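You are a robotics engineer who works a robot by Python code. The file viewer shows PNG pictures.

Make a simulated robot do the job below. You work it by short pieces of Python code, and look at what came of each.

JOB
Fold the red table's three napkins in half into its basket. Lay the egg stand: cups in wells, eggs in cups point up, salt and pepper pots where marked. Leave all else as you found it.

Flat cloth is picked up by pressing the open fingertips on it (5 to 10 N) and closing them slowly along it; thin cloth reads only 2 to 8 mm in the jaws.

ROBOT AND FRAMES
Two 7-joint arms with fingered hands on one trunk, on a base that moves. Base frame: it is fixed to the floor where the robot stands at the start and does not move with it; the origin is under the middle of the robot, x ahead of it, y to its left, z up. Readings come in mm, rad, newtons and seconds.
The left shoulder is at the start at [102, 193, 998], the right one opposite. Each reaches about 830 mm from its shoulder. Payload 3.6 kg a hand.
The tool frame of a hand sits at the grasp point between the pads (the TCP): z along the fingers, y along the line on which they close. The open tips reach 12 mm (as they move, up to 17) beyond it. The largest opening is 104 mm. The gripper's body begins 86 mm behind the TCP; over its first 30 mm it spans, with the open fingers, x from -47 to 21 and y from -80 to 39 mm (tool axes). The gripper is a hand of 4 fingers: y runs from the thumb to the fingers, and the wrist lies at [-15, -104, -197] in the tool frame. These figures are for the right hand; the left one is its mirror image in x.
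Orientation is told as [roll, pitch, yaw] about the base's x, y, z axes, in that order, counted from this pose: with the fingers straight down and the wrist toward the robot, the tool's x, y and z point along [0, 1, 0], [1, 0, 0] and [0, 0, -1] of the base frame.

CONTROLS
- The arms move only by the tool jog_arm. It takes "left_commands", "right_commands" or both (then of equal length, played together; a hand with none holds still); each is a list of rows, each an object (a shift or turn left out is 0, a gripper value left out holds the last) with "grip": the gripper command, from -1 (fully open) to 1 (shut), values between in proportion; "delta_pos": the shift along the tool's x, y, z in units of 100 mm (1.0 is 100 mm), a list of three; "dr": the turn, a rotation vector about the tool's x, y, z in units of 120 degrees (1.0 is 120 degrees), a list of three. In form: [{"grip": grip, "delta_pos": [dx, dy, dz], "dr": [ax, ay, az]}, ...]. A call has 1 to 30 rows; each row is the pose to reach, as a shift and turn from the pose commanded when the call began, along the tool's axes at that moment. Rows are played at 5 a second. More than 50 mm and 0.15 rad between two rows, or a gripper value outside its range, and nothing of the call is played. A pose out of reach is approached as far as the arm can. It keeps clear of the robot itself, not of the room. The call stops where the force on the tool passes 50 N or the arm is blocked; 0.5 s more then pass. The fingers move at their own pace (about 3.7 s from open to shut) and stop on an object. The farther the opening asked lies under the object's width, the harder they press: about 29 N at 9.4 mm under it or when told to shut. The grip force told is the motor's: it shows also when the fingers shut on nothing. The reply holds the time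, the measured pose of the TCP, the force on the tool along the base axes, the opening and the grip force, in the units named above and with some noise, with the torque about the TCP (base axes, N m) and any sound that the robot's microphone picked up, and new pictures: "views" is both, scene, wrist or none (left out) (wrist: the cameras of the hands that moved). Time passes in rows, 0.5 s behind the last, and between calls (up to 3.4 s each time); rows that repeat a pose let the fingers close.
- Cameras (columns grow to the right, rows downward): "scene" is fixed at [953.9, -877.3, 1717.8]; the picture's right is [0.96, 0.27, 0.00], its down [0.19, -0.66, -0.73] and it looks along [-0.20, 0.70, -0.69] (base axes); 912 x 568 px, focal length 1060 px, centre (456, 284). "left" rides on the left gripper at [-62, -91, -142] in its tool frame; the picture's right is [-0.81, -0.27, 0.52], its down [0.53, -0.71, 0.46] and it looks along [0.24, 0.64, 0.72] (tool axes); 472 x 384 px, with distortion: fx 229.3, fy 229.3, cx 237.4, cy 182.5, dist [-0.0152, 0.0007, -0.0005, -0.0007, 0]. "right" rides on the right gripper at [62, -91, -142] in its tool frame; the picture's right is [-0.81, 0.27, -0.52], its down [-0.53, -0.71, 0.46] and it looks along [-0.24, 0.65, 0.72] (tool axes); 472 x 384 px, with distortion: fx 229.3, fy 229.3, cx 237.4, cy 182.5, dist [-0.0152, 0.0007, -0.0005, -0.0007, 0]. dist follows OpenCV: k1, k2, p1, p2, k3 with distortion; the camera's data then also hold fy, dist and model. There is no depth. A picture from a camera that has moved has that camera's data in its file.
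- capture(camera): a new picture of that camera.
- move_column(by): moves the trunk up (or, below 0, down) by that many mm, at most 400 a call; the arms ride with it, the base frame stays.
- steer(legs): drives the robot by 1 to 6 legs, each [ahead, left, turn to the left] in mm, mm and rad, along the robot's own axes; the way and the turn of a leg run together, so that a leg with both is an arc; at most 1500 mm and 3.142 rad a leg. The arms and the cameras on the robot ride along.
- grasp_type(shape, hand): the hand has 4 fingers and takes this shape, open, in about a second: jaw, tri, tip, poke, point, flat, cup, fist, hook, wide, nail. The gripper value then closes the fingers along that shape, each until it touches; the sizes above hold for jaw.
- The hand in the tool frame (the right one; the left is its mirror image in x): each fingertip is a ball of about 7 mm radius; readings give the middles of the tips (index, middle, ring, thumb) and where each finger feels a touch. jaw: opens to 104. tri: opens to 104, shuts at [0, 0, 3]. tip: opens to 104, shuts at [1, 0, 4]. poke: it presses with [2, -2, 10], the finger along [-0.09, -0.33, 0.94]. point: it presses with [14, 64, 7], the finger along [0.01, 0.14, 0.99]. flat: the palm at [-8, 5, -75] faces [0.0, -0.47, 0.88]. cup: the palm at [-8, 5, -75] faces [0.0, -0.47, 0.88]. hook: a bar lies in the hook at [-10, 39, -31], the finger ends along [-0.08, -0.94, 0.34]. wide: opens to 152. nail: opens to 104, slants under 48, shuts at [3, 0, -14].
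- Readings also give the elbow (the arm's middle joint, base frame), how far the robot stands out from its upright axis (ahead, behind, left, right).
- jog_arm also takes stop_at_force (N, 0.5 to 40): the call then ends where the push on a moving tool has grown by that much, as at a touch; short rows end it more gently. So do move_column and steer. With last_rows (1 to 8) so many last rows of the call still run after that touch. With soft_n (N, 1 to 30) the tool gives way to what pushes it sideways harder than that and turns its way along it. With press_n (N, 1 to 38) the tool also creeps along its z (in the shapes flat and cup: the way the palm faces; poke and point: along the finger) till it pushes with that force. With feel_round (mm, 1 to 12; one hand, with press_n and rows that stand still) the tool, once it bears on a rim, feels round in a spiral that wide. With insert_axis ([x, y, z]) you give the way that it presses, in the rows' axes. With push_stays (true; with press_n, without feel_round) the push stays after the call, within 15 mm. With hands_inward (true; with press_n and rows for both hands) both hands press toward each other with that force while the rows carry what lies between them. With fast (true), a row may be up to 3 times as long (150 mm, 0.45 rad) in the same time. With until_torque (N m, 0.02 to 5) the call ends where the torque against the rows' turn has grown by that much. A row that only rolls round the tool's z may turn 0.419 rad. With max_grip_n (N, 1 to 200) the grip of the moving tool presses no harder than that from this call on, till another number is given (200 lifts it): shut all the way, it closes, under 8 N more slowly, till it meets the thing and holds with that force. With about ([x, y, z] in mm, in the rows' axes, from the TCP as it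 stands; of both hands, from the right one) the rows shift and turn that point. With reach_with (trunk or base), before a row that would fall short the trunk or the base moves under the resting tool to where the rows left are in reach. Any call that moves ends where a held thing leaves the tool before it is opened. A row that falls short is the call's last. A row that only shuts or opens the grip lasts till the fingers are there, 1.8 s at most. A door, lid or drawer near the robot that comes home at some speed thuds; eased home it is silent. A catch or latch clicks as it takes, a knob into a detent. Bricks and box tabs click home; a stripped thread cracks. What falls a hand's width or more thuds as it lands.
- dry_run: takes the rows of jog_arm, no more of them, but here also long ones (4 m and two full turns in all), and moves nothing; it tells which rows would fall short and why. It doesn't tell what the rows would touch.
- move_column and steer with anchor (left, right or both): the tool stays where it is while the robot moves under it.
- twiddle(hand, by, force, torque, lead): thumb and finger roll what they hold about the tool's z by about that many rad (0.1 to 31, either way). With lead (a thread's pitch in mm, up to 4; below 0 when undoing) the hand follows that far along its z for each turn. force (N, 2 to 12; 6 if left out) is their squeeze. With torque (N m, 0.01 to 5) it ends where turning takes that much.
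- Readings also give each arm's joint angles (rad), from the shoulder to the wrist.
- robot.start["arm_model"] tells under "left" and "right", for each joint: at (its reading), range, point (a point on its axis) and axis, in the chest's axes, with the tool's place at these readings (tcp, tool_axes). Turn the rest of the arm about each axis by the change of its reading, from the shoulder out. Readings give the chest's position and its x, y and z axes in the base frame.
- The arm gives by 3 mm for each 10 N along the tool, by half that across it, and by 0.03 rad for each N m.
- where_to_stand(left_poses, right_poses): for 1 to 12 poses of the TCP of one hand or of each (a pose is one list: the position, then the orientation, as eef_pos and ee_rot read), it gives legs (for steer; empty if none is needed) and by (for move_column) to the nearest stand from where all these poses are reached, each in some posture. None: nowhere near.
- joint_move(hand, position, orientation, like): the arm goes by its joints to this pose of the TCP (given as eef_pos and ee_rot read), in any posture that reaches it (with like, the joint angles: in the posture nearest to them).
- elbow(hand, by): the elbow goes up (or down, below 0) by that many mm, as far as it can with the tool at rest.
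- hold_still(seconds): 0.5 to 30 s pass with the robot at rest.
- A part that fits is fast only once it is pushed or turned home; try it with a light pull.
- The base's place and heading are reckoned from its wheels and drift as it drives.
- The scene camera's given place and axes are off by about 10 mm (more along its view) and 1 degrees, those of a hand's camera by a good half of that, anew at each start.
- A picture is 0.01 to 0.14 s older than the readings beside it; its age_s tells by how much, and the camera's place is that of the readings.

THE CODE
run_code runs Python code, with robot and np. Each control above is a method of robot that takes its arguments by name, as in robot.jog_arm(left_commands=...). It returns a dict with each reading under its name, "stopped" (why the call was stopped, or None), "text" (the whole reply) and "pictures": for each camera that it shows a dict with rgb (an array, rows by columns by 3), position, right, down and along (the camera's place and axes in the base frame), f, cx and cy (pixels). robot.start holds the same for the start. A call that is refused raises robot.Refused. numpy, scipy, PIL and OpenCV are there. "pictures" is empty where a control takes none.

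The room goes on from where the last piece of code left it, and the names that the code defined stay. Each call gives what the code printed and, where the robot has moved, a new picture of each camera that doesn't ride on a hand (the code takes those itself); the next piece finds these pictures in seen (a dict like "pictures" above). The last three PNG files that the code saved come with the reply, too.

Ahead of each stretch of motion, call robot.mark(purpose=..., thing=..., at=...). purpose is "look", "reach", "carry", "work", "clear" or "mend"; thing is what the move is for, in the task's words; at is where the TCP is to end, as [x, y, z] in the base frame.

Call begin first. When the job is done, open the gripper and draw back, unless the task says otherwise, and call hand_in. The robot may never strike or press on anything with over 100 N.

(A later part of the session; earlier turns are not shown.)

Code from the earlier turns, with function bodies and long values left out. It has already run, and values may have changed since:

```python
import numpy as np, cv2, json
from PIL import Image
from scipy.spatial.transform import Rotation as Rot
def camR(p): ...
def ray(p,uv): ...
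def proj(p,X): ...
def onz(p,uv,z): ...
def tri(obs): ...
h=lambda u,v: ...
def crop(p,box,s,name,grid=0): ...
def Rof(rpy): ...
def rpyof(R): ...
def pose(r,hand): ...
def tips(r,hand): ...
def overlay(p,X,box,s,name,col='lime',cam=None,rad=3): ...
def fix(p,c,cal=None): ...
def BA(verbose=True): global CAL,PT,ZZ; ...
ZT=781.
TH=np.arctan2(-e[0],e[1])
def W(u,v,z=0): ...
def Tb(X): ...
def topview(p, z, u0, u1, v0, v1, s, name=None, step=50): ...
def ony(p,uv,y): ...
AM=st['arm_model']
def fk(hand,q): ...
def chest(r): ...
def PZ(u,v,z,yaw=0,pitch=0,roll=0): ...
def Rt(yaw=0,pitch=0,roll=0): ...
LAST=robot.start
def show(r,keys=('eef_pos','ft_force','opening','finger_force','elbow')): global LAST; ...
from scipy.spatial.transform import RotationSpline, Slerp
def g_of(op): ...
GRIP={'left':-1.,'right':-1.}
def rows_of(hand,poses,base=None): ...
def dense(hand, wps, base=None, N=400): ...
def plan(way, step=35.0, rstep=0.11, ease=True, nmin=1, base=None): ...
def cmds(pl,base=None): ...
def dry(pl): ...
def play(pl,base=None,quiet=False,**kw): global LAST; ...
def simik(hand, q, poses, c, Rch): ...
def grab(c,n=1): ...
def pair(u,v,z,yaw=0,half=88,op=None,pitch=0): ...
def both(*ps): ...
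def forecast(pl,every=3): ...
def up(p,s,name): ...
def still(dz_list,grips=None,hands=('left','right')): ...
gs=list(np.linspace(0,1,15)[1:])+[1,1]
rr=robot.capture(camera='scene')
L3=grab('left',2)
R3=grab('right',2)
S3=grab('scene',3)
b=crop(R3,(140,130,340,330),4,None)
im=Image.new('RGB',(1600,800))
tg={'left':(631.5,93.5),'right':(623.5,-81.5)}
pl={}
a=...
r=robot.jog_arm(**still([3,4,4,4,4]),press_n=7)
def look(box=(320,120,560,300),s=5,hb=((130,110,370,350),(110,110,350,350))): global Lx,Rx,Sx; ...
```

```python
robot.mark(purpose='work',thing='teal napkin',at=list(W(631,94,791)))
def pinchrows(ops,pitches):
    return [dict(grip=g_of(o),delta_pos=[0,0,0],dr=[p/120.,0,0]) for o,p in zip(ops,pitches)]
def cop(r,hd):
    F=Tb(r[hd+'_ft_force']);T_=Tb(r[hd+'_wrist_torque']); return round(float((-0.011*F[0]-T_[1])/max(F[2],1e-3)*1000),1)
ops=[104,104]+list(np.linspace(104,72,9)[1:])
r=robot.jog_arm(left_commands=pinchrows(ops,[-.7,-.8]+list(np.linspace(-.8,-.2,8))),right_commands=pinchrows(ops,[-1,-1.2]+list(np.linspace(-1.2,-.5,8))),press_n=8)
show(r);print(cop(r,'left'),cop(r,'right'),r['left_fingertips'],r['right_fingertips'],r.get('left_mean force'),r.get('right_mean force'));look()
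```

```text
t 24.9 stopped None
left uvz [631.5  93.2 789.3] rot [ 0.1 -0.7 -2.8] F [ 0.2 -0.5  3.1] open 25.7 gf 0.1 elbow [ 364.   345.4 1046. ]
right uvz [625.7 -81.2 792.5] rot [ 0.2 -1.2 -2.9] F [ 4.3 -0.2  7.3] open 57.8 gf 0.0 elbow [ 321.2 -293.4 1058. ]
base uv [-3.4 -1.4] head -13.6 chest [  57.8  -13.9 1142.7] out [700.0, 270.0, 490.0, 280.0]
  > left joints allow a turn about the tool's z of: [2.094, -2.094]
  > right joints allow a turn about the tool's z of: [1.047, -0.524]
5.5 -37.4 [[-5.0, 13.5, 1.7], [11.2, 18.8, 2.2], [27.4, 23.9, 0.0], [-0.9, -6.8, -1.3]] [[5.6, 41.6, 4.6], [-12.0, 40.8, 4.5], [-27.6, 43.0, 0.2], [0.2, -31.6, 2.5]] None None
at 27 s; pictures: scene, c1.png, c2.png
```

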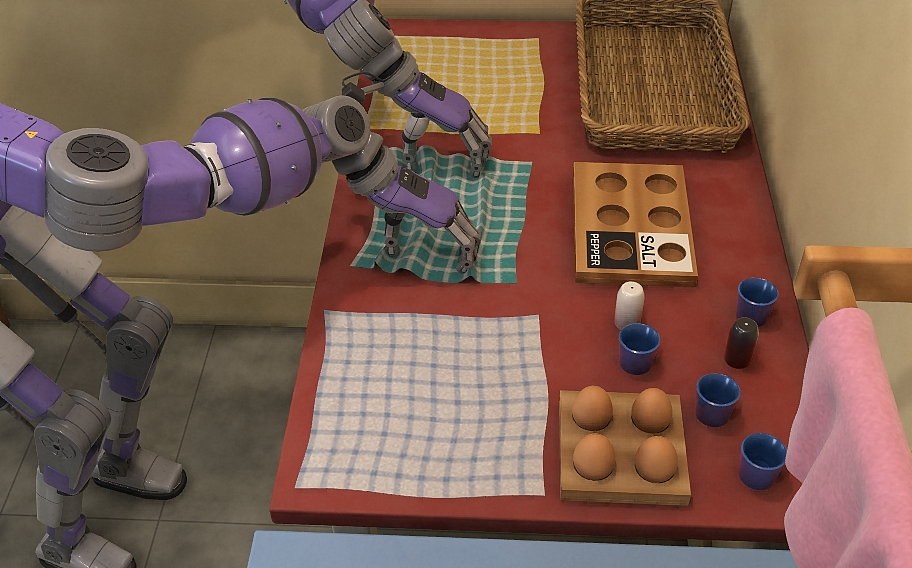

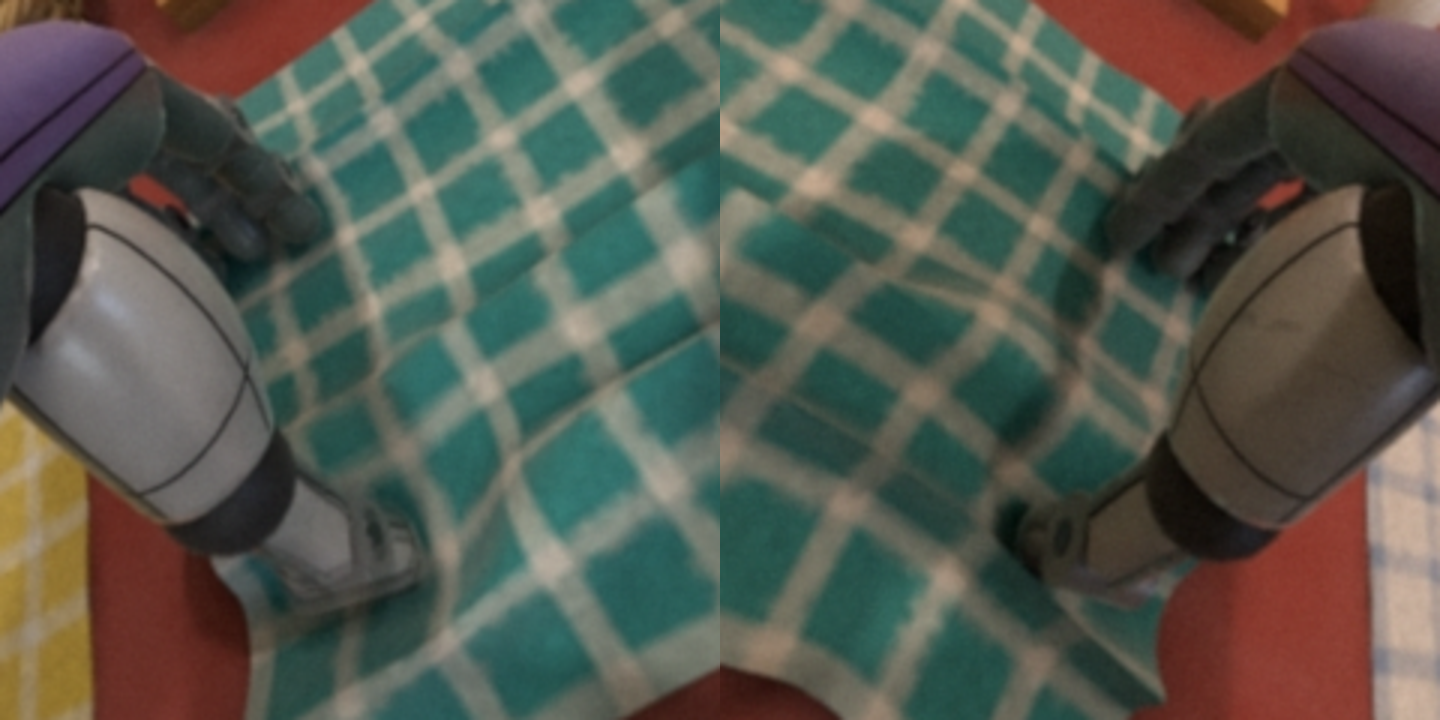

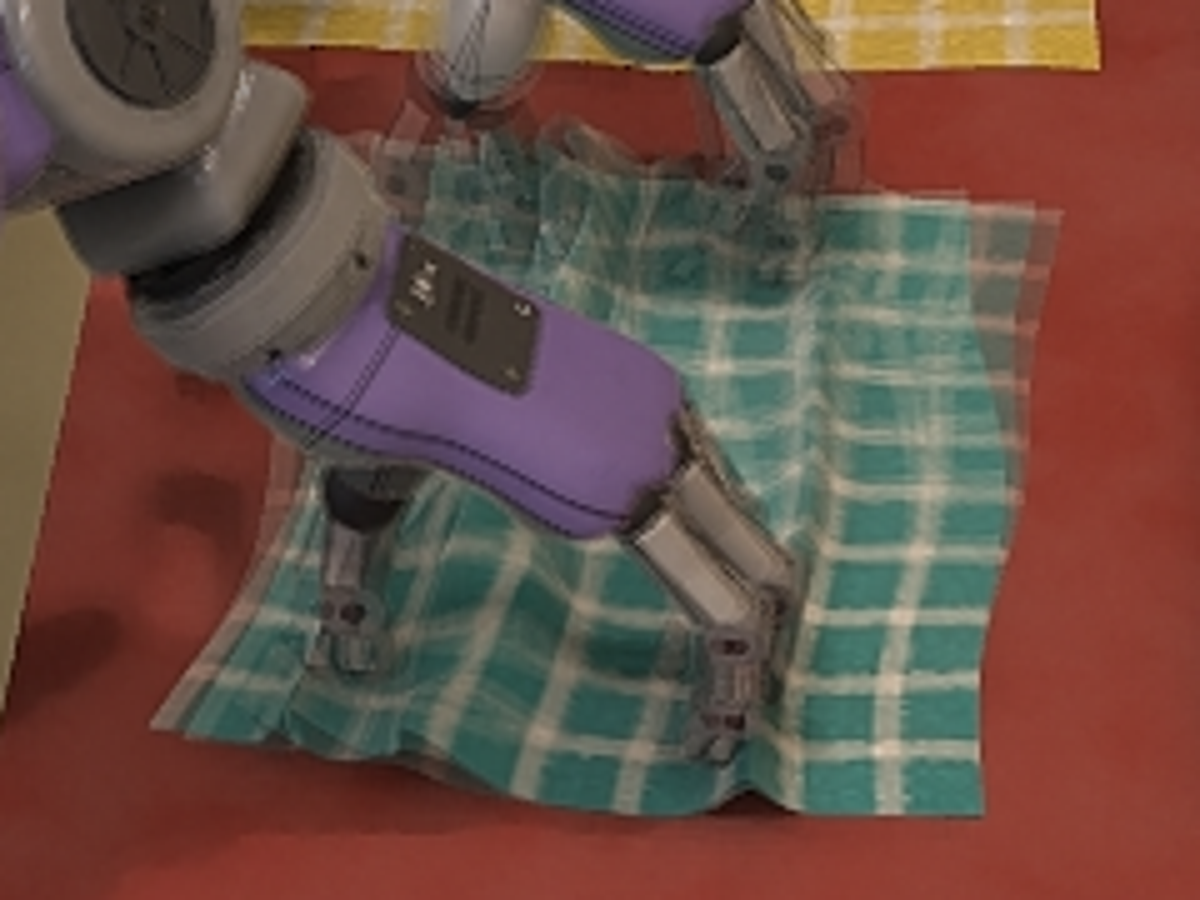

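```python
print(r['text'])
look(hb=((30,20,472,384),(0,20,442,384)))
topview(fix(Sx,'scene'),ZT,480,790,-150,160,4,'c3.png',step=20)
```

```text
time: 24.9
left_eef_pos: [592.1, 238.5, 789.3]
left_ee_rot: [0.002, -0.012, 0.187]
left_ft_force: [0.3, -0.4, 3.1]
left_wrist_torque: [0.04, -0.01, 0.0]
left_opening: 25.7
left_finger_force: 0.1
left_shape: jaw
left_fingertips: [[-5.0, 13.5, 1.7], [11.2, 18.8, 2.2], [27.4, 23.9, 0.0], [-0.9, -6.8, -1.3]]
left_joint angles: [1.676, 0.911, -1.457, 1.723, 0.651, -1.089, 1.223]
left_elbow: [273.0, 421.0, 1046.0]
right_eef_pos: [627.3, 67.6, 792.5]
right_ee_rot: [0.004, -0.021, 0.185]
right_ft_force: [4.2, 0.8, 7.3]
right_wrist_torque: [-0.01, 0.23, 0.0]
right_opening: 57.8
right_finger_force: 0.0
right_shape: jaw
right_fingertips: [[5.6, 41.6, 4.6], [-12.0, 40.8, 4.5], [-27.6, 43.0, 0.2], [0.2, -31.6, 2.5]]
right_joint angles: [1.878, 0.147, -1.707, 1.251, -2.372, 1.012, -1.932]
right_elbow: [381.0, -210.0, 1058.0]
left joints allow a turn about the tool's z of: [2.094, -2.094]
right joints allow a turn about the tool's z of: [1.047, -0.524]
trunk travel left (down, up): [-366.0, 171.0]
robot x, y, heading: [-3.0, -2.2, -0.001]
stands out: [700.0, 270.0, 490.0, 280.0]
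chest position: [59.5, -0.0, 1142.7]
chest axes: [[0.86, 0.0001, -0.5103], [-0.0001, 1.0, 0.0], [0.5103, 0.0, 0.86]]
at 27 s; pictures: c2.png, c3.png
```

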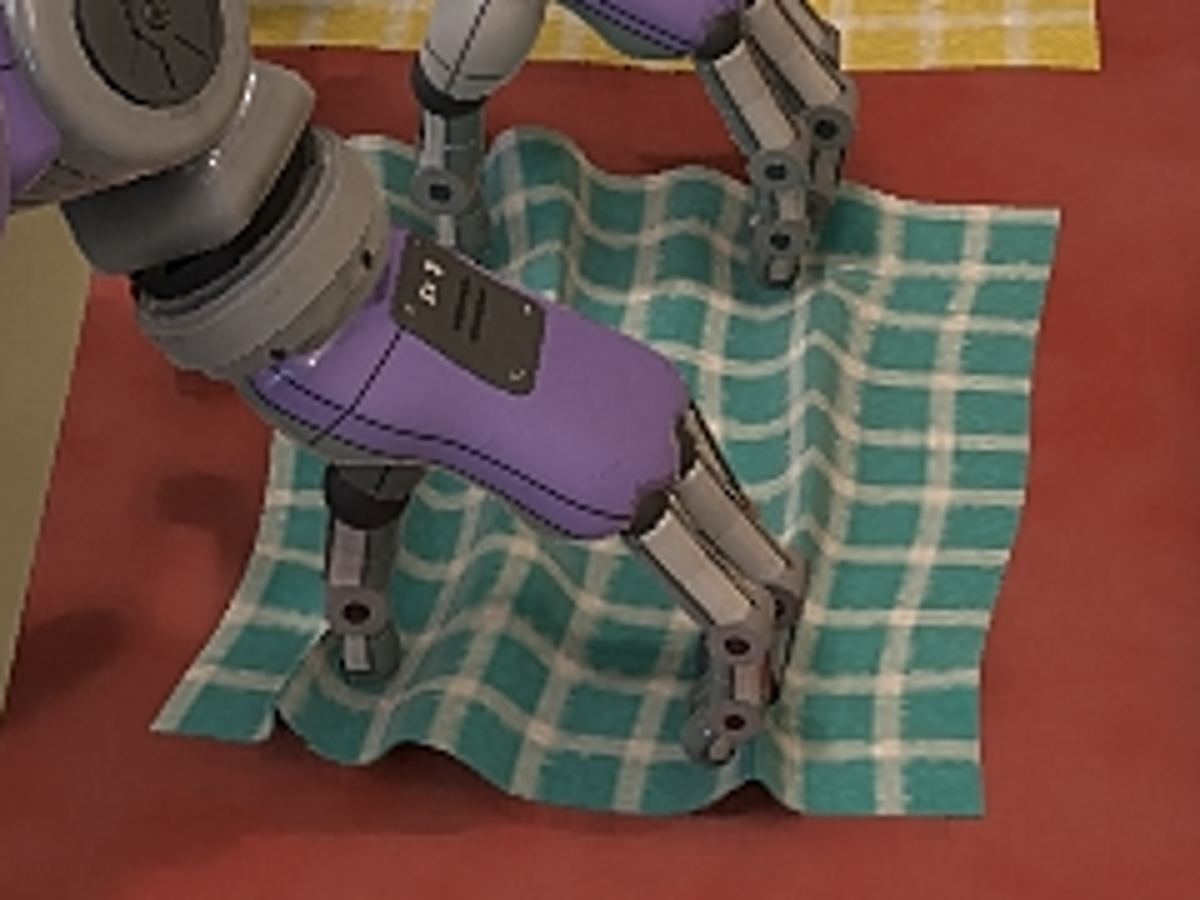

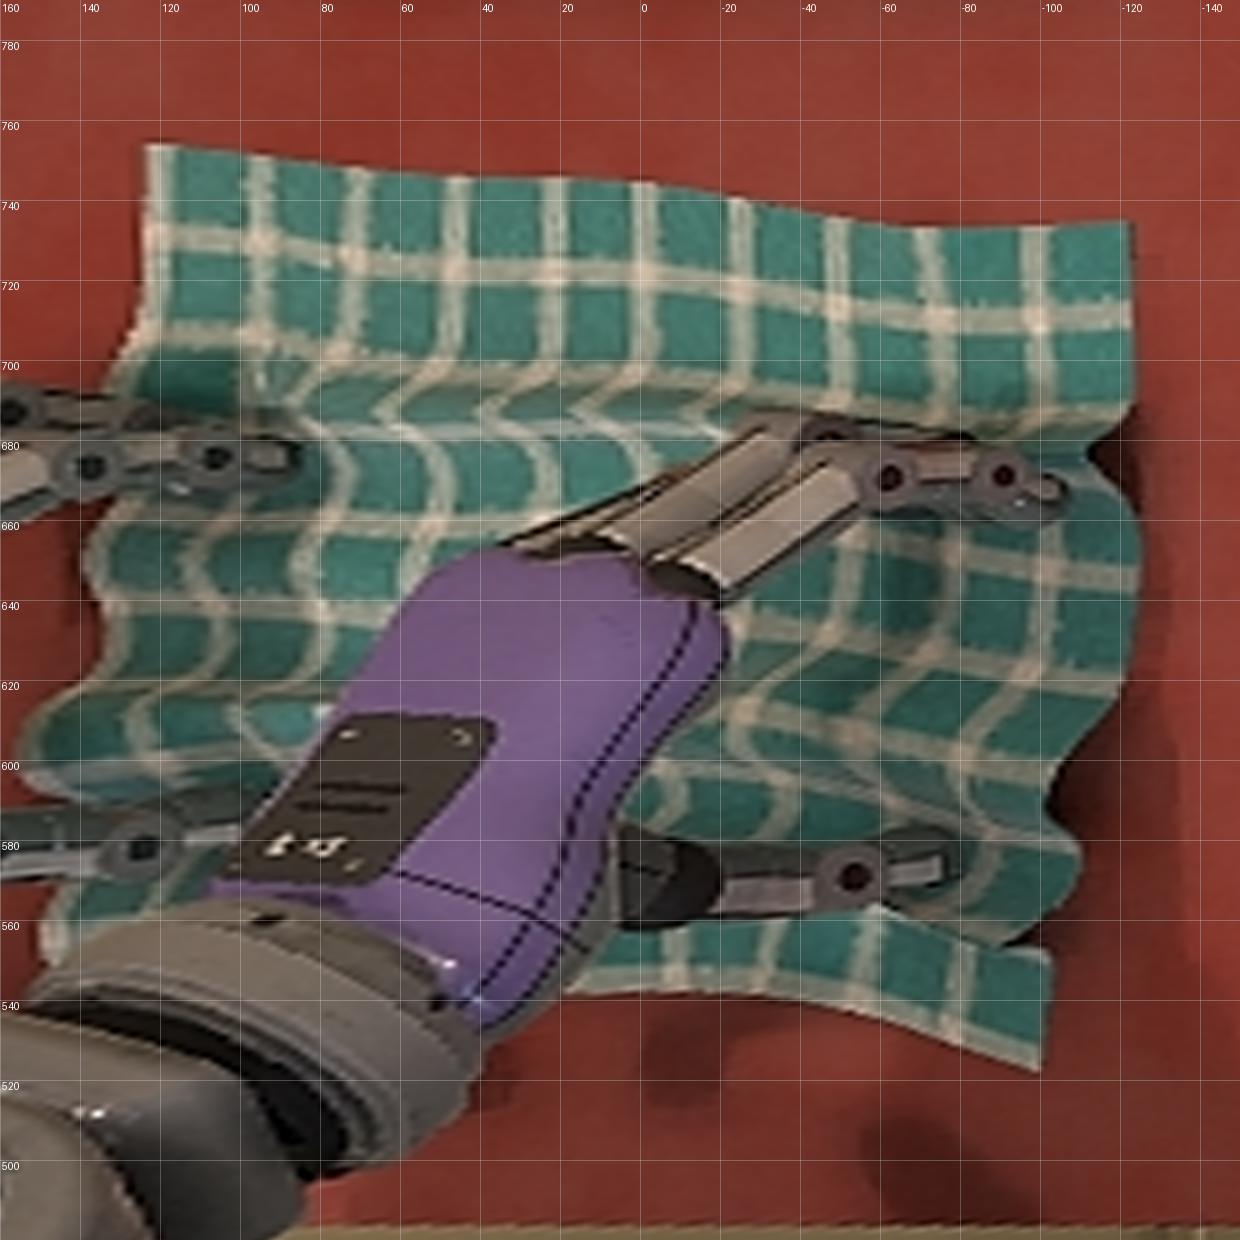

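```python
CH=np.array([59.5+3.1,2.2,1142.5]); BOW=np.arcsin(0.5105)
def chest_at(u,v,head,dz=0):
    a=TH+np.radians(head); Rz=Rot.from_euler('z',a).as_matrix()
    f=dz/140.; off=np.array([62.6-26.4*f,0,1142.5+132*f]); bow=BOW-f*np.radians(7.3)
    return W(u,v,0)+Rz@off, Rz@Rot.from_euler('y',bow).as_matrix()
def swivel_ik(hand,p,R,c,Rch,q0,target):
    # reach pose, then slide the elbow toward target (world point) in the null space
    q=simik(hand,q0,[(p,R)],c,Rch)[0][0]; lim=np.array(AM[hand]['range'])
    tg=Rch.T@(target-c)
    for it in range(150):
        x,Rx,P,A=fk(hand,q); J=np.r_[np.cross(A,(x-P)/1000).T,A.T*0.3]
        n=np.linalg.svd(J)[2][-1]; Je=np.cross(A[:3],P[3]-P[:3]).T@n[:3]
        s=np.clip((tg-P[3])@Je/(Je@Je+1e-6),-.06,.06)
        if abs(s)<2e-3: break
        q2=q+n*s
        if np.any(q2<lim[:,0]+.05) or np.any(q2>lim[:,1]-.05): break
        q=simik(hand,q2,[(p,R)],c,Rch)[0][0]
    return q
def armpts(hand,q,c,Rch):
    x,Rx,P,A=fk(hand,q); P=P@Rch.T+c
    return Tb(P[1]),Tb(P[3]),Tb(P[3]*.45+P[5]*.55),Tb(P[5])
def polyl(ps,step=25):
    out=[ps[0]]
    for a,b in zip(ps[:-1],ps[1:]):
        n=int(max(np.linalg.norm(b[0]-a[0])/step,Rot.from_matrix(a[1].T@b[1]).magnitude()/.1))+1
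        sl=Slerp([0,1],Rot.from_matrix([a[1],b[1]]))
        out+=[(a[0]+(b[0]-a[0])*k/n,sl(k/n).as_matrix()) for k in range(1,n+1)]
    return out
def evalpath(hand,q,keys,c,Rch,pr=True):
    res=[]
    for a,b in zip(keys[:-1],keys[1:]):
        o=simik(hand,q,polyl([a[:2],b[:2]]),c,Rch); q=o[-1][0]
        A=np.array([armpts(hand,x[0],c,Rch) for x in o]); lim=np.array(AM[hand]['range'])
        mg=min(np.min(np.minimum(x[0]-lim[:,0],lim[:,1]-x[0])) for x in o)
        if pr: print(' ',hand,'to',Tb(b[0]).round(),'elbow',A[-1,1].round(),'maxv el/fore/wr',A[:,1,1].max().round(),A[:,2,1].max().round(),A[:,3,1].max().round(),'minz',A[:,1,2].min().round(),'d',np.linalg.norm(A[-1,0]-A[-1,3]).round(),'margin',round(mg,2),'err',round(max(x[2] for x in o),1))
    return q
def keyset(v0,hand,u0=720):
    s=1 if hand=='left' else -1; yw=10 if s>0 else 0
    return [(W(u0,v0+s*106,792),Rt(yw)),(W(u0+40,v0+s*106,950),Rt(yw,-15)),(W(860,305+s*106,1095),Rt(yw,-30)),(W(1000,305+s*106,1050),Rt(yw,-25)),(W(870,305+s*106,920),Rt(yw,-10)),(W(985,305+s*106,800),Rt(yw))]
for bs in [(300,100,8,0),(320,70,14,0),(320,70,14,-50)]:
    c,Rch=chest_at(*bs); print('base',bs)
    for hd,tgt in (('left',W(420,330,900)),('right',W(400,-330,1000))):
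        ks=keyset(3,hd)
        q=swivel_ik(hd,*ks[0],c,Rch,LAST[hd+'_joint angles'],tgt); print(' start',hd,[a.round().tolist() for a in armpts(hd,q,c,Rch)],q.round(2).tolist())
        evalpath(hd,q,ks,c,Rch)
for v0 in (3,319):
    r_=robot.where_to_stand(**{hd+'_poses':[list(map(float,k[0]))+list(map(float,rpyof(k[1]))) for k in keyset(v0,hd)] for hd in('left','right')}); print(v0,r_['text'])
```

```text
base (300, 100, 8, 0)
 start left [[352.0, 302.0, 1132.0], [468.0, 307.0, 841.0], [549.0, 196.0, 923.0], [615.0, 106.0, 989.0]] [0.86, 0.04, -0.94, 2.07, -0.26, -1.85, 0.88]
  left to [760. 109. 950.] elbow [522. 240. 876.] maxv el/fore/wr 307.0 196.0 106.0 minz 841.0 d 328.0 margin 0.0 err 2.1
  left to [ 860.  411. 1095.] elbow [580. 395. 939.] maxv el/fore/wr 395.0 394.0 393.0 minz 876.0 d 342.0 margin 0.0 err 0.2
  left to [1000.  411. 1050.] elbow [617. 376. 981.] maxv el/fore/wr 395.0 394.0 395.0 minz 939.0 d 482.0 margin 0.25 err 0.1
  left to [870. 411. 920.] elbow [532. 383. 889.] maxv el/fore/wr 383.0 394.0 402.0 minz 889.0 d 395.0 margin 0.36 err 0.1
  left to [985. 411. 800.] elbow [597. 366. 948.] maxv el/fore/wr 383.0 394.0 408.0 minz 889.0 d 554.0 margin 0.36 err 0.1
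 start right [[406.0, -80.0, 1132.0], [438.0, -346.0, 970.0], [536.0, -220.0, 980.0], [616.0, -118.0, 989.0]] [0.33, 1.05, -0.22, 2.46, -2.77, 1.34, -2.13]
  right to [ 760. -103.  950.] elbow [ 479. -361. 1015.] maxv el/fore/wr -346.0 -220.0 -118.0 minz 970.0 d 242.0 margin 0.0 err 62.3
  right to [ 860.  199. 1095.] elbow [ 718.  -79. 1103.] maxv el/fore/wr -79.0 65.0 184.0 minz 969.0 d 382.0 margin 0.0 err 62.3
  right to [1000.  199. 1050.] elbow [ 717.  -71. 1096.] maxv el/fore/wr -71.0 69.0 184.0 minz 1095.0 d 495.0 margin 0.03 err 0.2
  right to [870. 199. 920.] elbow [ 698.  -93. 1021.] maxv el/fore/wr -71.0 69.0 184.0 minz 1021.0 d 422.0 margin 0.06 err 0.0
  right to [985. 199. 800.] elbow [ 692.  -35. 1013.] maxv el/fore/wr -35.0 85.0 184.0 minz 1010.0 d 559.0 margin 0.11 err 0.2
base (320, 70, 14, 0)
 start left [[351.0, 276.0, 1132.0], [471.0, 311.0, 845.0], [550.0, 198.0, 924.0], [615.0, 106.0, 989.0]] [0.9, 0.1, -1.03, 2.12, -0.18, -1.85, 0.91]
  left to [760. 109. 950.] elbow [520. 231. 872.] maxv el/fore/wr 311.0 198.0 106.0 minz 845.0 d 314.0 margin 0.0 err 5.1
  left to [ 860.  411. 1095.] elbow [575. 383. 941.] maxv el/fore/wr 383.0 389.0 393.0 minz 872.0 d 351.0 margin 0.0 err 0.2
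  left to [1000.  411. 1050.] elbow [614. 363. 986.] maxv el/fore/wr 383.0 389.0 395.0 minz 941.0 d 489.0 margin 0.28 err 0.1
  left to [870. 411. 920.] elbow [530. 369. 892.] maxv el/fore/wr 369.0 387.0 402.0 minz 892.0 d 403.0 margin 0.38 err 0.1
  left to [985. 411. 800.] elbow [598. 352. 956.] maxv el/fore/wr 369.0 387.0 408.0 minz 892.0 d 561.0 margin 0.38 err 0.2
 start right [[444.0, -98.0, 1132.0], [570.0, -382.0, 1100.0], [603.0, -241.0, 1034.0], [629.0, -126.0, 979.0]] [1.73, 1.46, -1.93, 2.51, -2.86, 1.26, -1.43]
  right to [ 760. -103.  950.] elbow [ 505. -405. 1133.] maxv el/fore/wr -383.0 -241.0 -126.0 minz 1100.0 d 242.0 margin 0.0 err 155.5
  right to [ 860.  199. 1095.] elbow [ 751.  -93. 1193.] maxv el/fore/wr -93.0 59.0 184.0 minz 1130.0 d 370.0 margin 0.0 err 155.4
  right to [1000.  199. 1050.] elbow [ 756.  -97. 1164.] maxv el/fore/wr -93.0 59.0 184.0 minz 1164.0 d 474.0 margin 0.07 err 0.2
  right to [870. 199. 920.] elbow [ 756. -104. 1104.] maxv el/fore/wr -97.0 57.0 184.0 minz 1104.0 d 405.0 margin 0.31 err 0.0
  right to [985. 199. 800.] elbow [ 746.  -66. 1055.] maxv el/fore/wr -66.0 71.0 184.0 minz 1055.0 d 536.0 margin 0.32 err 0.2
base (320, 70, 14, -50)
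 start left [[360.0, 278.0, 1084.0], [599.0, 384.0, 912.0], [608.0, 231.0, 955.0], [615.0, 106.0, 989.0]] [1.55, 0.24, -1.43, 2.21, 0.39, -1.95, 1.54]
  left to [760. 109. 950.] elbow [ 656.  380. 1071.] maxv el/fore/wr 384.0 231.0 106.0 minz 912.0 d 309.0 margin 0.0 err 1.1
  left to [ 860.  411. 1095.] elbow [ 472.  570. 1102.] maxv el/fore/wr 570.0 473.0 393.0 minz 1071.0 d 356.0 margin 0.0 err 0.2
  left to [1000.  411. 1050.] elbow [ 572.  509. 1095.] maxv el/fore/wr 570.0 473.0 395.0 minz 1095.0 d 487.0 margin 0.44 err 0.2
  left to [870. 411. 920.] elbow [ 493.  560. 1057.] maxv el/fore/wr 560.0 473.0 402.0 minz 1057.0 d 393.0 margin 0.6 err 0.1
  left to [985. 411. 800.] elbow [ 598.  471. 1018.] maxv el/fore/wr 560.0 473.0 408.0 minz 1018.0 d 543.0 margin 0.6 err 0.2
 start right [[453.0, -95.0, 1084.0], [555.0, -391.0, 1068.0], [613.0, -253.0, 1013.0], [660.0, -141.0, 968.0]] [1.87, 1.56, -1.84, 2.51, -2.75, 1.32, -1.53]
  right to [ 760. -103.  950.] elbow [ 502. -405. 1087.] maxv el/fore/wr -395.0 -260.0 -149.0 minz 1071.0 d 242.0 margin 0.0 err 168.1
  right to [ 860.  199. 1095.] elbow [ 751.  -92. 1182.] maxv el/fore/wr -92.0 60.0 184.0 minz 1087.0 d 377.0 margin 0.0 err 155.4
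  right to [1000.  199. 1050.] elbow [ 760.  -96. 1146.] maxv el/fore/wr -92.0 60.0 184.0 minz 1146.0 d 474.0 margin 0.06 err 0.2
  right to [870. 199. 920.] elbow [ 766. -104. 1089.] maxv el/fore/wr -96.0 58.0 184.0 minz 1089.0 d 396.0 margin 0.26 err 0.0
  right to [985. 199. 800.] elbow [ 761.  -77. 1034.] maxv el/fore/wr -77.0 66.0 184.0 minz 1034.0 d 518.0 margin 0.26 err 0.2
3 legs: None
by: None
319 legs: [[375.0, 150.0, 0.0], [0.0, 0.0, 0.524]]
by: 0.0
at 27 s; pictures: scene
```

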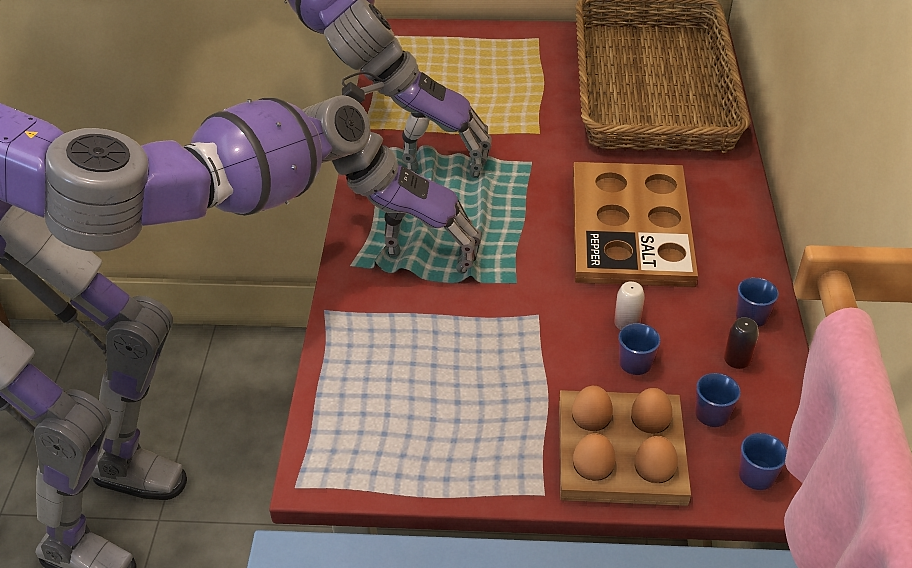

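```python
robot.mark(purpose='mend',thing='teal napkin',at=list(W(722,102,791)))
GRIP.update(left=g_of(72),right=g_of(72))
pl={}
for hd,v in (('left',100),('right',-98)):
    p0,Ra=pose(LAST,hd); a=Tb(p0); Rg=Rt(-4.5,-0.3)
    pl[hd]=[(W(a[0],a[1],803),Ra,GRIP[hd]),(W(a[0],a[1]+(v-a[1])*.3,819),Rg,GRIP[hd]),(W(a[0]-1,a[1]+(v-a[1])*.7,828),Rg,g_of(30)),(W(a[0]-3 if hd=='left' else a[0]-12,v,830),Rg,g_of(30))]
r=play(pl)
r=robot.steer(legs=[[92,24,0]]); show(r)
c,Rch=chest(LAST)
def ks_teal(hd):
    s=1 if hd=='left' else -1
    return [pose(LAST,hd),(W(714+s*8,1+s*101,792),Rt(-4.5)),(W(735+s*8,1+s*104,940),Rt(-4.5,-12)),(W(760+s*8,1+s*107,1085),Rt(-4.5,-28))]
for tgt in (W(420,260,880),W(420,200,850)):
    q=swivel_ik('left',*pose(LAST,'left'),c,Rch,LAST['left_joint angles'],tgt); print([a.round().tolist() for a in armpts('left',q,c,Rch)],q.round(2).tolist())
    evalpath('left',q,ks_teal('left'),c,Rch)
evalpath('right',LAST['right_joint angles'],ks_teal('right'),c,Rch)
```

```text
t 27.8 stopped stopped in row 1 (left hand): the held thing left the tool; the commanded pose is now the measured one
left uvz [631.1  93.5 798.5] rot [ 0.1 -0.5 -2.8] F [ 0.1  0.4 -0.3] open 68.3 gf 0.1 elbow [ 364.5  347.3 1050. ]
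right uvz [624.1 -82.4 796.9] rot [ 0.1 -0.8 -2.9] F [-0.1 -0.3  0.4] open 75.1 gf 0.1 elbow [ 321.  -294.3 1061. ]
base uv [-3.5 -1.4] head -13.6 chest [  57.6  -14.  1142.6] out [700.0, 270.0, 490.0, 280.0]
  > left joints allow a turn about the tool's z of: [2.094, -2.269]
  > right joints allow a turn about the tool's z of: [1.047, -0.524]
  > stopped in row 1 (left hand): the held thing left the tool; the commanded pose is now the measured one
t 29.3 stopped None
left uvz [726.5  95.4 798.1] rot [ 0.1 -0.5 -2.8] F [ 0.2  0.1 -0.3] open 72.6 gf 0.0 elbow [ 458.6  349.3 1050. ]
right uvz [719.4 -80.2 796.4] rot [ 0.1 -0.8 -2.8] F [0.1 0.2 0.6] open 73.2 gf 0.0 elbow [ 416.1 -292.6 1061. ]
base uv [94.6  3.3] head -13.7 chest [ 153.2  -11.7 1142.7] out [700.0, 270.0, 490.0, 280.0]
[[215.0, 171.0, 1132.0], [394.0, 262.0, 892.0], [519.0, 181.0, 948.0], [621.0, 115.0, 994.0]] [1.0, 0.46, -0.32, 1.74, 0.26, -1.46, 0.52]
  left to [722. 102. 792.] elbow [389. 270. 891.] maxv el/fore/wr 270.0 190.0 125.0 minz 891.0 d 431.0 margin 0.55 err 0.0
  left to [743. 105. 940.] elbow [429. 273. 927.] maxv el/fore/wr 274.0 195.0 131.0 minz 891.0 d 389.0 margin 0.4 err 0.0
  left to [ 768.  108. 1085.] elbow [470. 266. 978.] maxv el/fore/wr 273.0 196.0 138.0 minz 927.0 d 380.0 margin 0.38 err 0.0
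[[215.0, 171.0, 1132.0], [378.0, 205.0, 867.0], [512.0, 156.0, 937.0], [621.0, 115.0, 994.0]] [0.95, 0.24, -0.09, 1.74, 0.1, -1.5, 0.29]
  left to [722. 102. 792.] elbow [373. 212. 865.] maxv el/fore/wr 212.0 165.0 125.0 minz 865.0 d 431.0 margin 0.51 err 0.1
  left to [743. 105. 940.] elbow [421. 212. 900.] maxv el/fore/wr 214.0 168.0 131.0 minz 865.0 d 389.0 margin 0.34 err 0.0
  left to [ 768.  108. 1085.] elbow [470. 207. 954.] maxv el/fore/wr 212.0 169.0 138.0 minz 900.0 d 379.0 margin 0.33 err 0.0
  right to [ 706. -100.  792.] elbow [ 409. -312. 1060.] maxv el/fore/wr -293.0 -181.0 -90.0 minz 1060.0 d 506.0 margin 0.49 err 0.1
  right to [ 727. -103.  940.] elbow [ 408. -337. 1127.] maxv el/fore/wr -312.0 -199.0 -107.0 minz 1060.0 d 469.0 margin 0.47 err 0.1
  right to [ 752. -106. 1085.] elbow [ 401. -342. 1183.] maxv el/fore/wr -337.0 -210.0 -106.0 minz 1127.0 d 459.0 margin 0.38 err 0.0
at 29 s; pictures: scene
```

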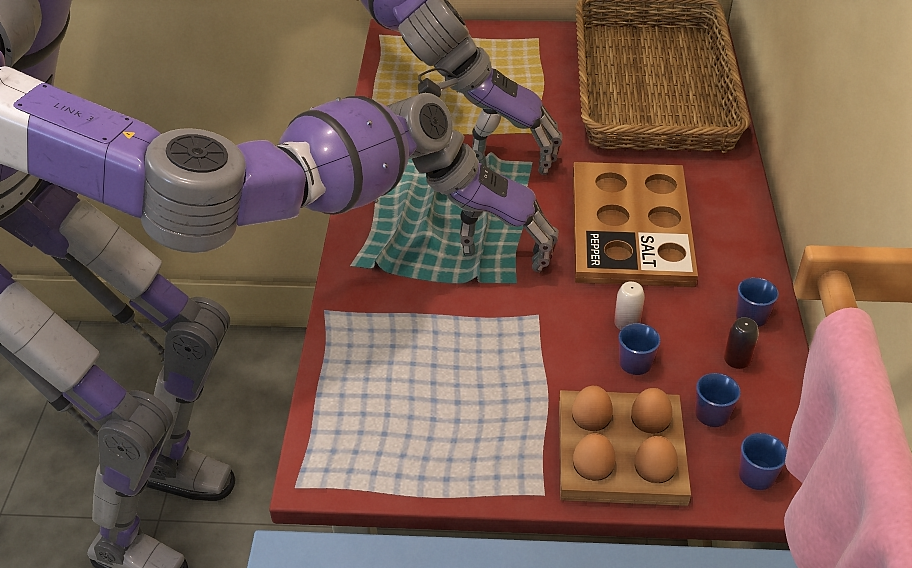

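```python
GRIP.update(left=g_of(72),right=g_of(72))
look(box=(330,110,590,310),hb=((30,20,472,384),(0,20,442,384)))
topview(fix(Sx,'scene'),ZT,480,810,-150,180,4,'c3.png',step=20)
Image.open('c1.png').save('c4.png')
overlay(Sx,np.r_[tips(LAST,'left'),tips(LAST,'right')],(400,100,590,300),6,'c2.png',cam=fix(Sx,'scene'))
```

```text
at 29 s; pictures: c3.png, c2.png
```

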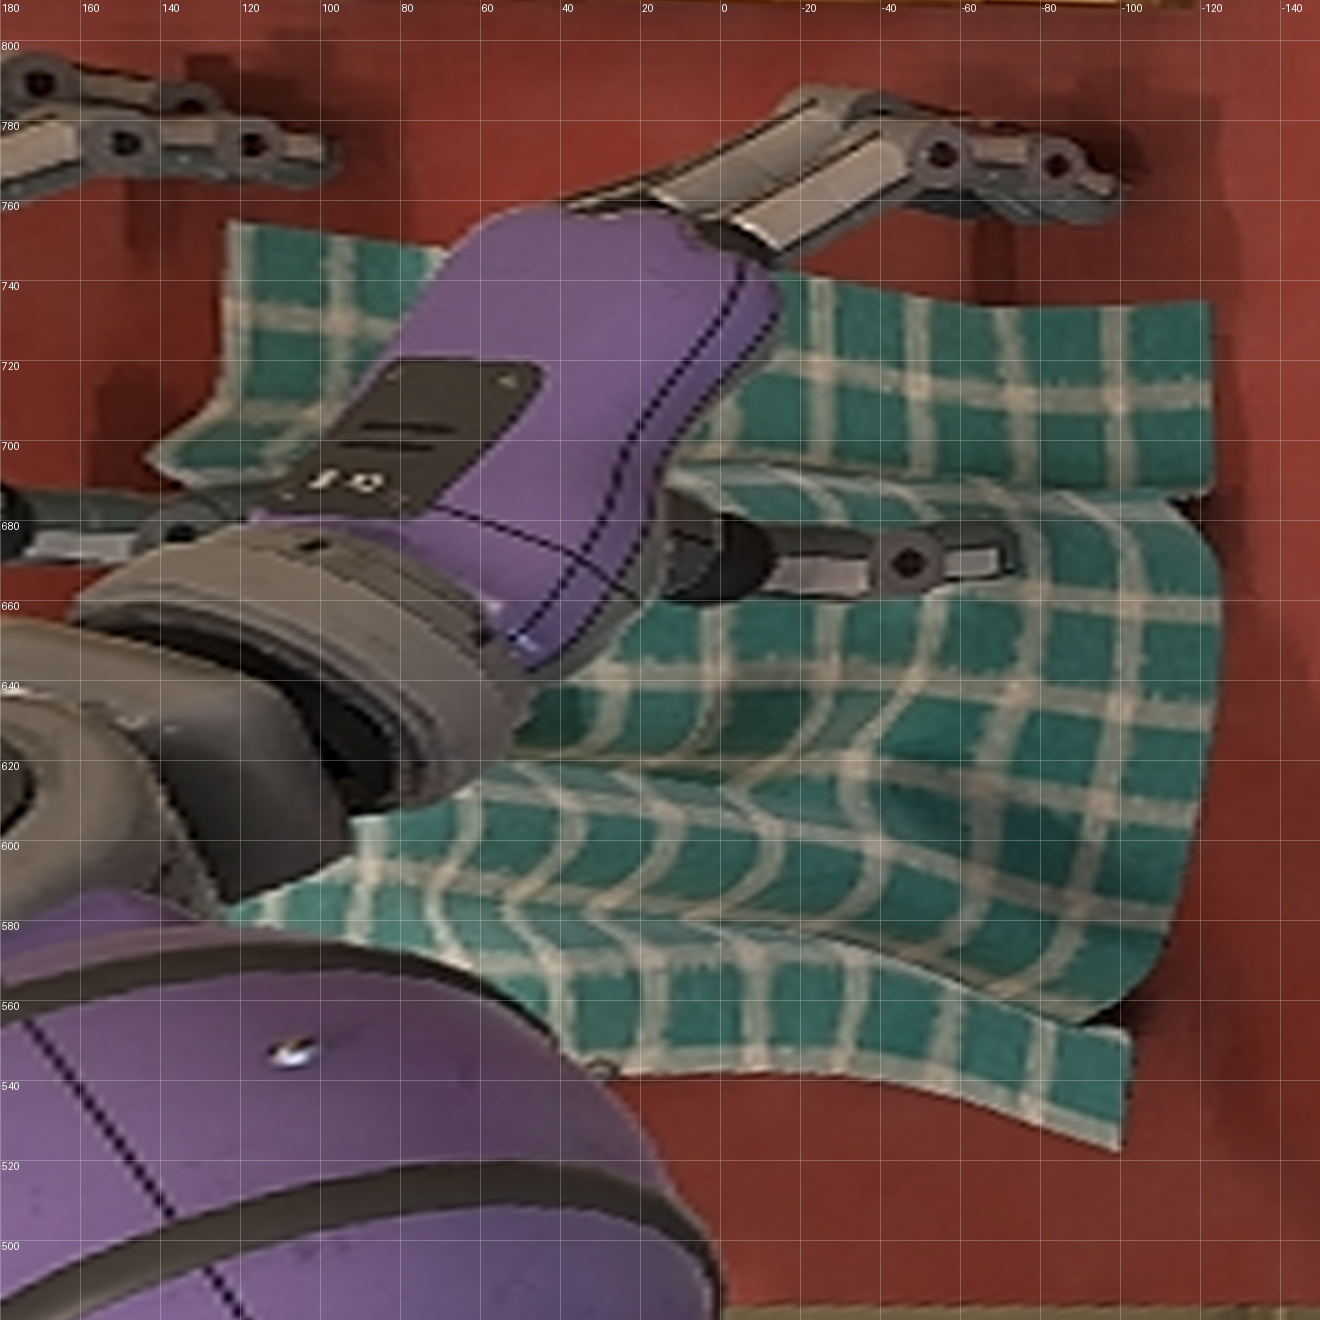

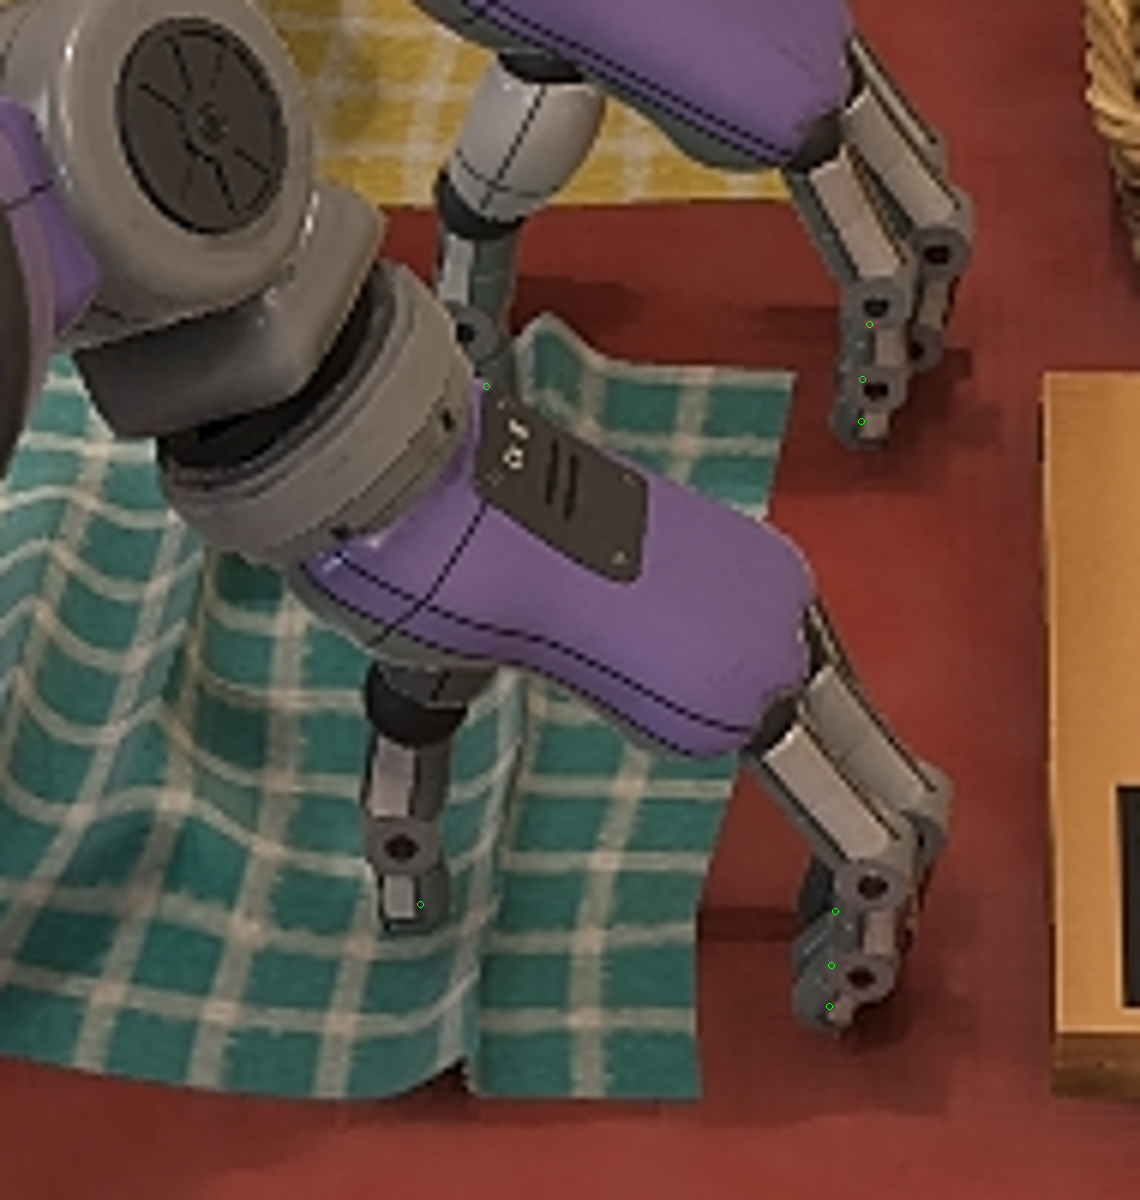

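```python
robot.mark(purpose='reach',thing='teal napkin',at=list(W(729,102,791)))
tg={'left':(729.5,102,-5.),'right':(711.5,-100,-1.5)}
pl={}
for hd,(u,v,yw) in tg.items():
    p0,Ra=pose(LAST,hd); a=Tb(p0); Rg=Rt(yw,-0.8); g=g_of(26)
    rows=[(W(a[0],a[1],808),Ra,GRIP[hd]),(W(a[0],a[1]+(v-a[1])*.1,818),Ra,g)]
    for s in np.linspace(.2,1,7): rows.append((W(a[0]+(u-a[0])*s,a[1]+(v-a[1])*s,820-8*s**3),Rg,g))
    pl[hd]=rows
r=play(pl)
if not r['stopped']:
    r=robot.elbow(hand='left',by=-165); show(r)
    print(r['left_fingertips'],r['right_fingertips'])
    look(box=(400,100,590,300),s=6)
    overlay(Sx,np.r_[tips(LAST,'left'),tips(LAST,'right')],(400,100,590,300),6,'c2.png',cam=fix(Sx,'scene'))
```

```text
t 31.3 stopped None
left uvz [729.1 101.9 813. ] rot [ 0.1 -0.6 -4.9] F [ 0.5  0.4 -0.2] open 26.2 gf 0.1 elbow [ 456.1  356.1 1056. ]
right uvz [711.3 -99.4 812.5] rot [ 0.1 -0.9 -1.6] F [-0.  -0.1  0.9] open 26.2 gf 0.0 elbow [ 409.  -317.6 1070. ]
base uv [95.   3.3] head -13.7 chest [ 153.   -11.9 1142.7] out [680.0, 270.0, 500.0, 300.0]
  > left joints allow a turn about the tool's z of: [2.094, -2.269]
  > right joints allow a turn about the tool's z of: [1.396, -0.524]
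t 33.2 stopped None
left uvz [729.8 102.  813.1] rot [-0.  -1.1 -5.1] F [ 0.4  0.5 -0.4] open 26.2 gf 0.0 elbow [396.7 267.6 896. ]
right uvz [711.5 -99.6 813.2] rot [ 0.1 -0.9 -1.6] F [-0.2 -0.3  0.4] open 26.2 gf 0.1 elbow [ 410.  -317.8 1071. ]
base uv [95.   3.3] head -13.7 chest [ 152.9  -11.8 1142.7] out [680.0, 270.0, 400.0, 300.0]
[[-6.9, 20.1, 4.4], [11.5, 20.4, 3.3], [26.7, 20.4, 0.2], [-0.3, -20.4, 2.2]] [[6.2, 20.6, 4.8], [-10.3, 19.7, 3.6], [-26.9, 21.3, 0.6], [0.1, -22.0, 3.3]]
at 33 s; pictures: scene, c1.png, c2.png
```

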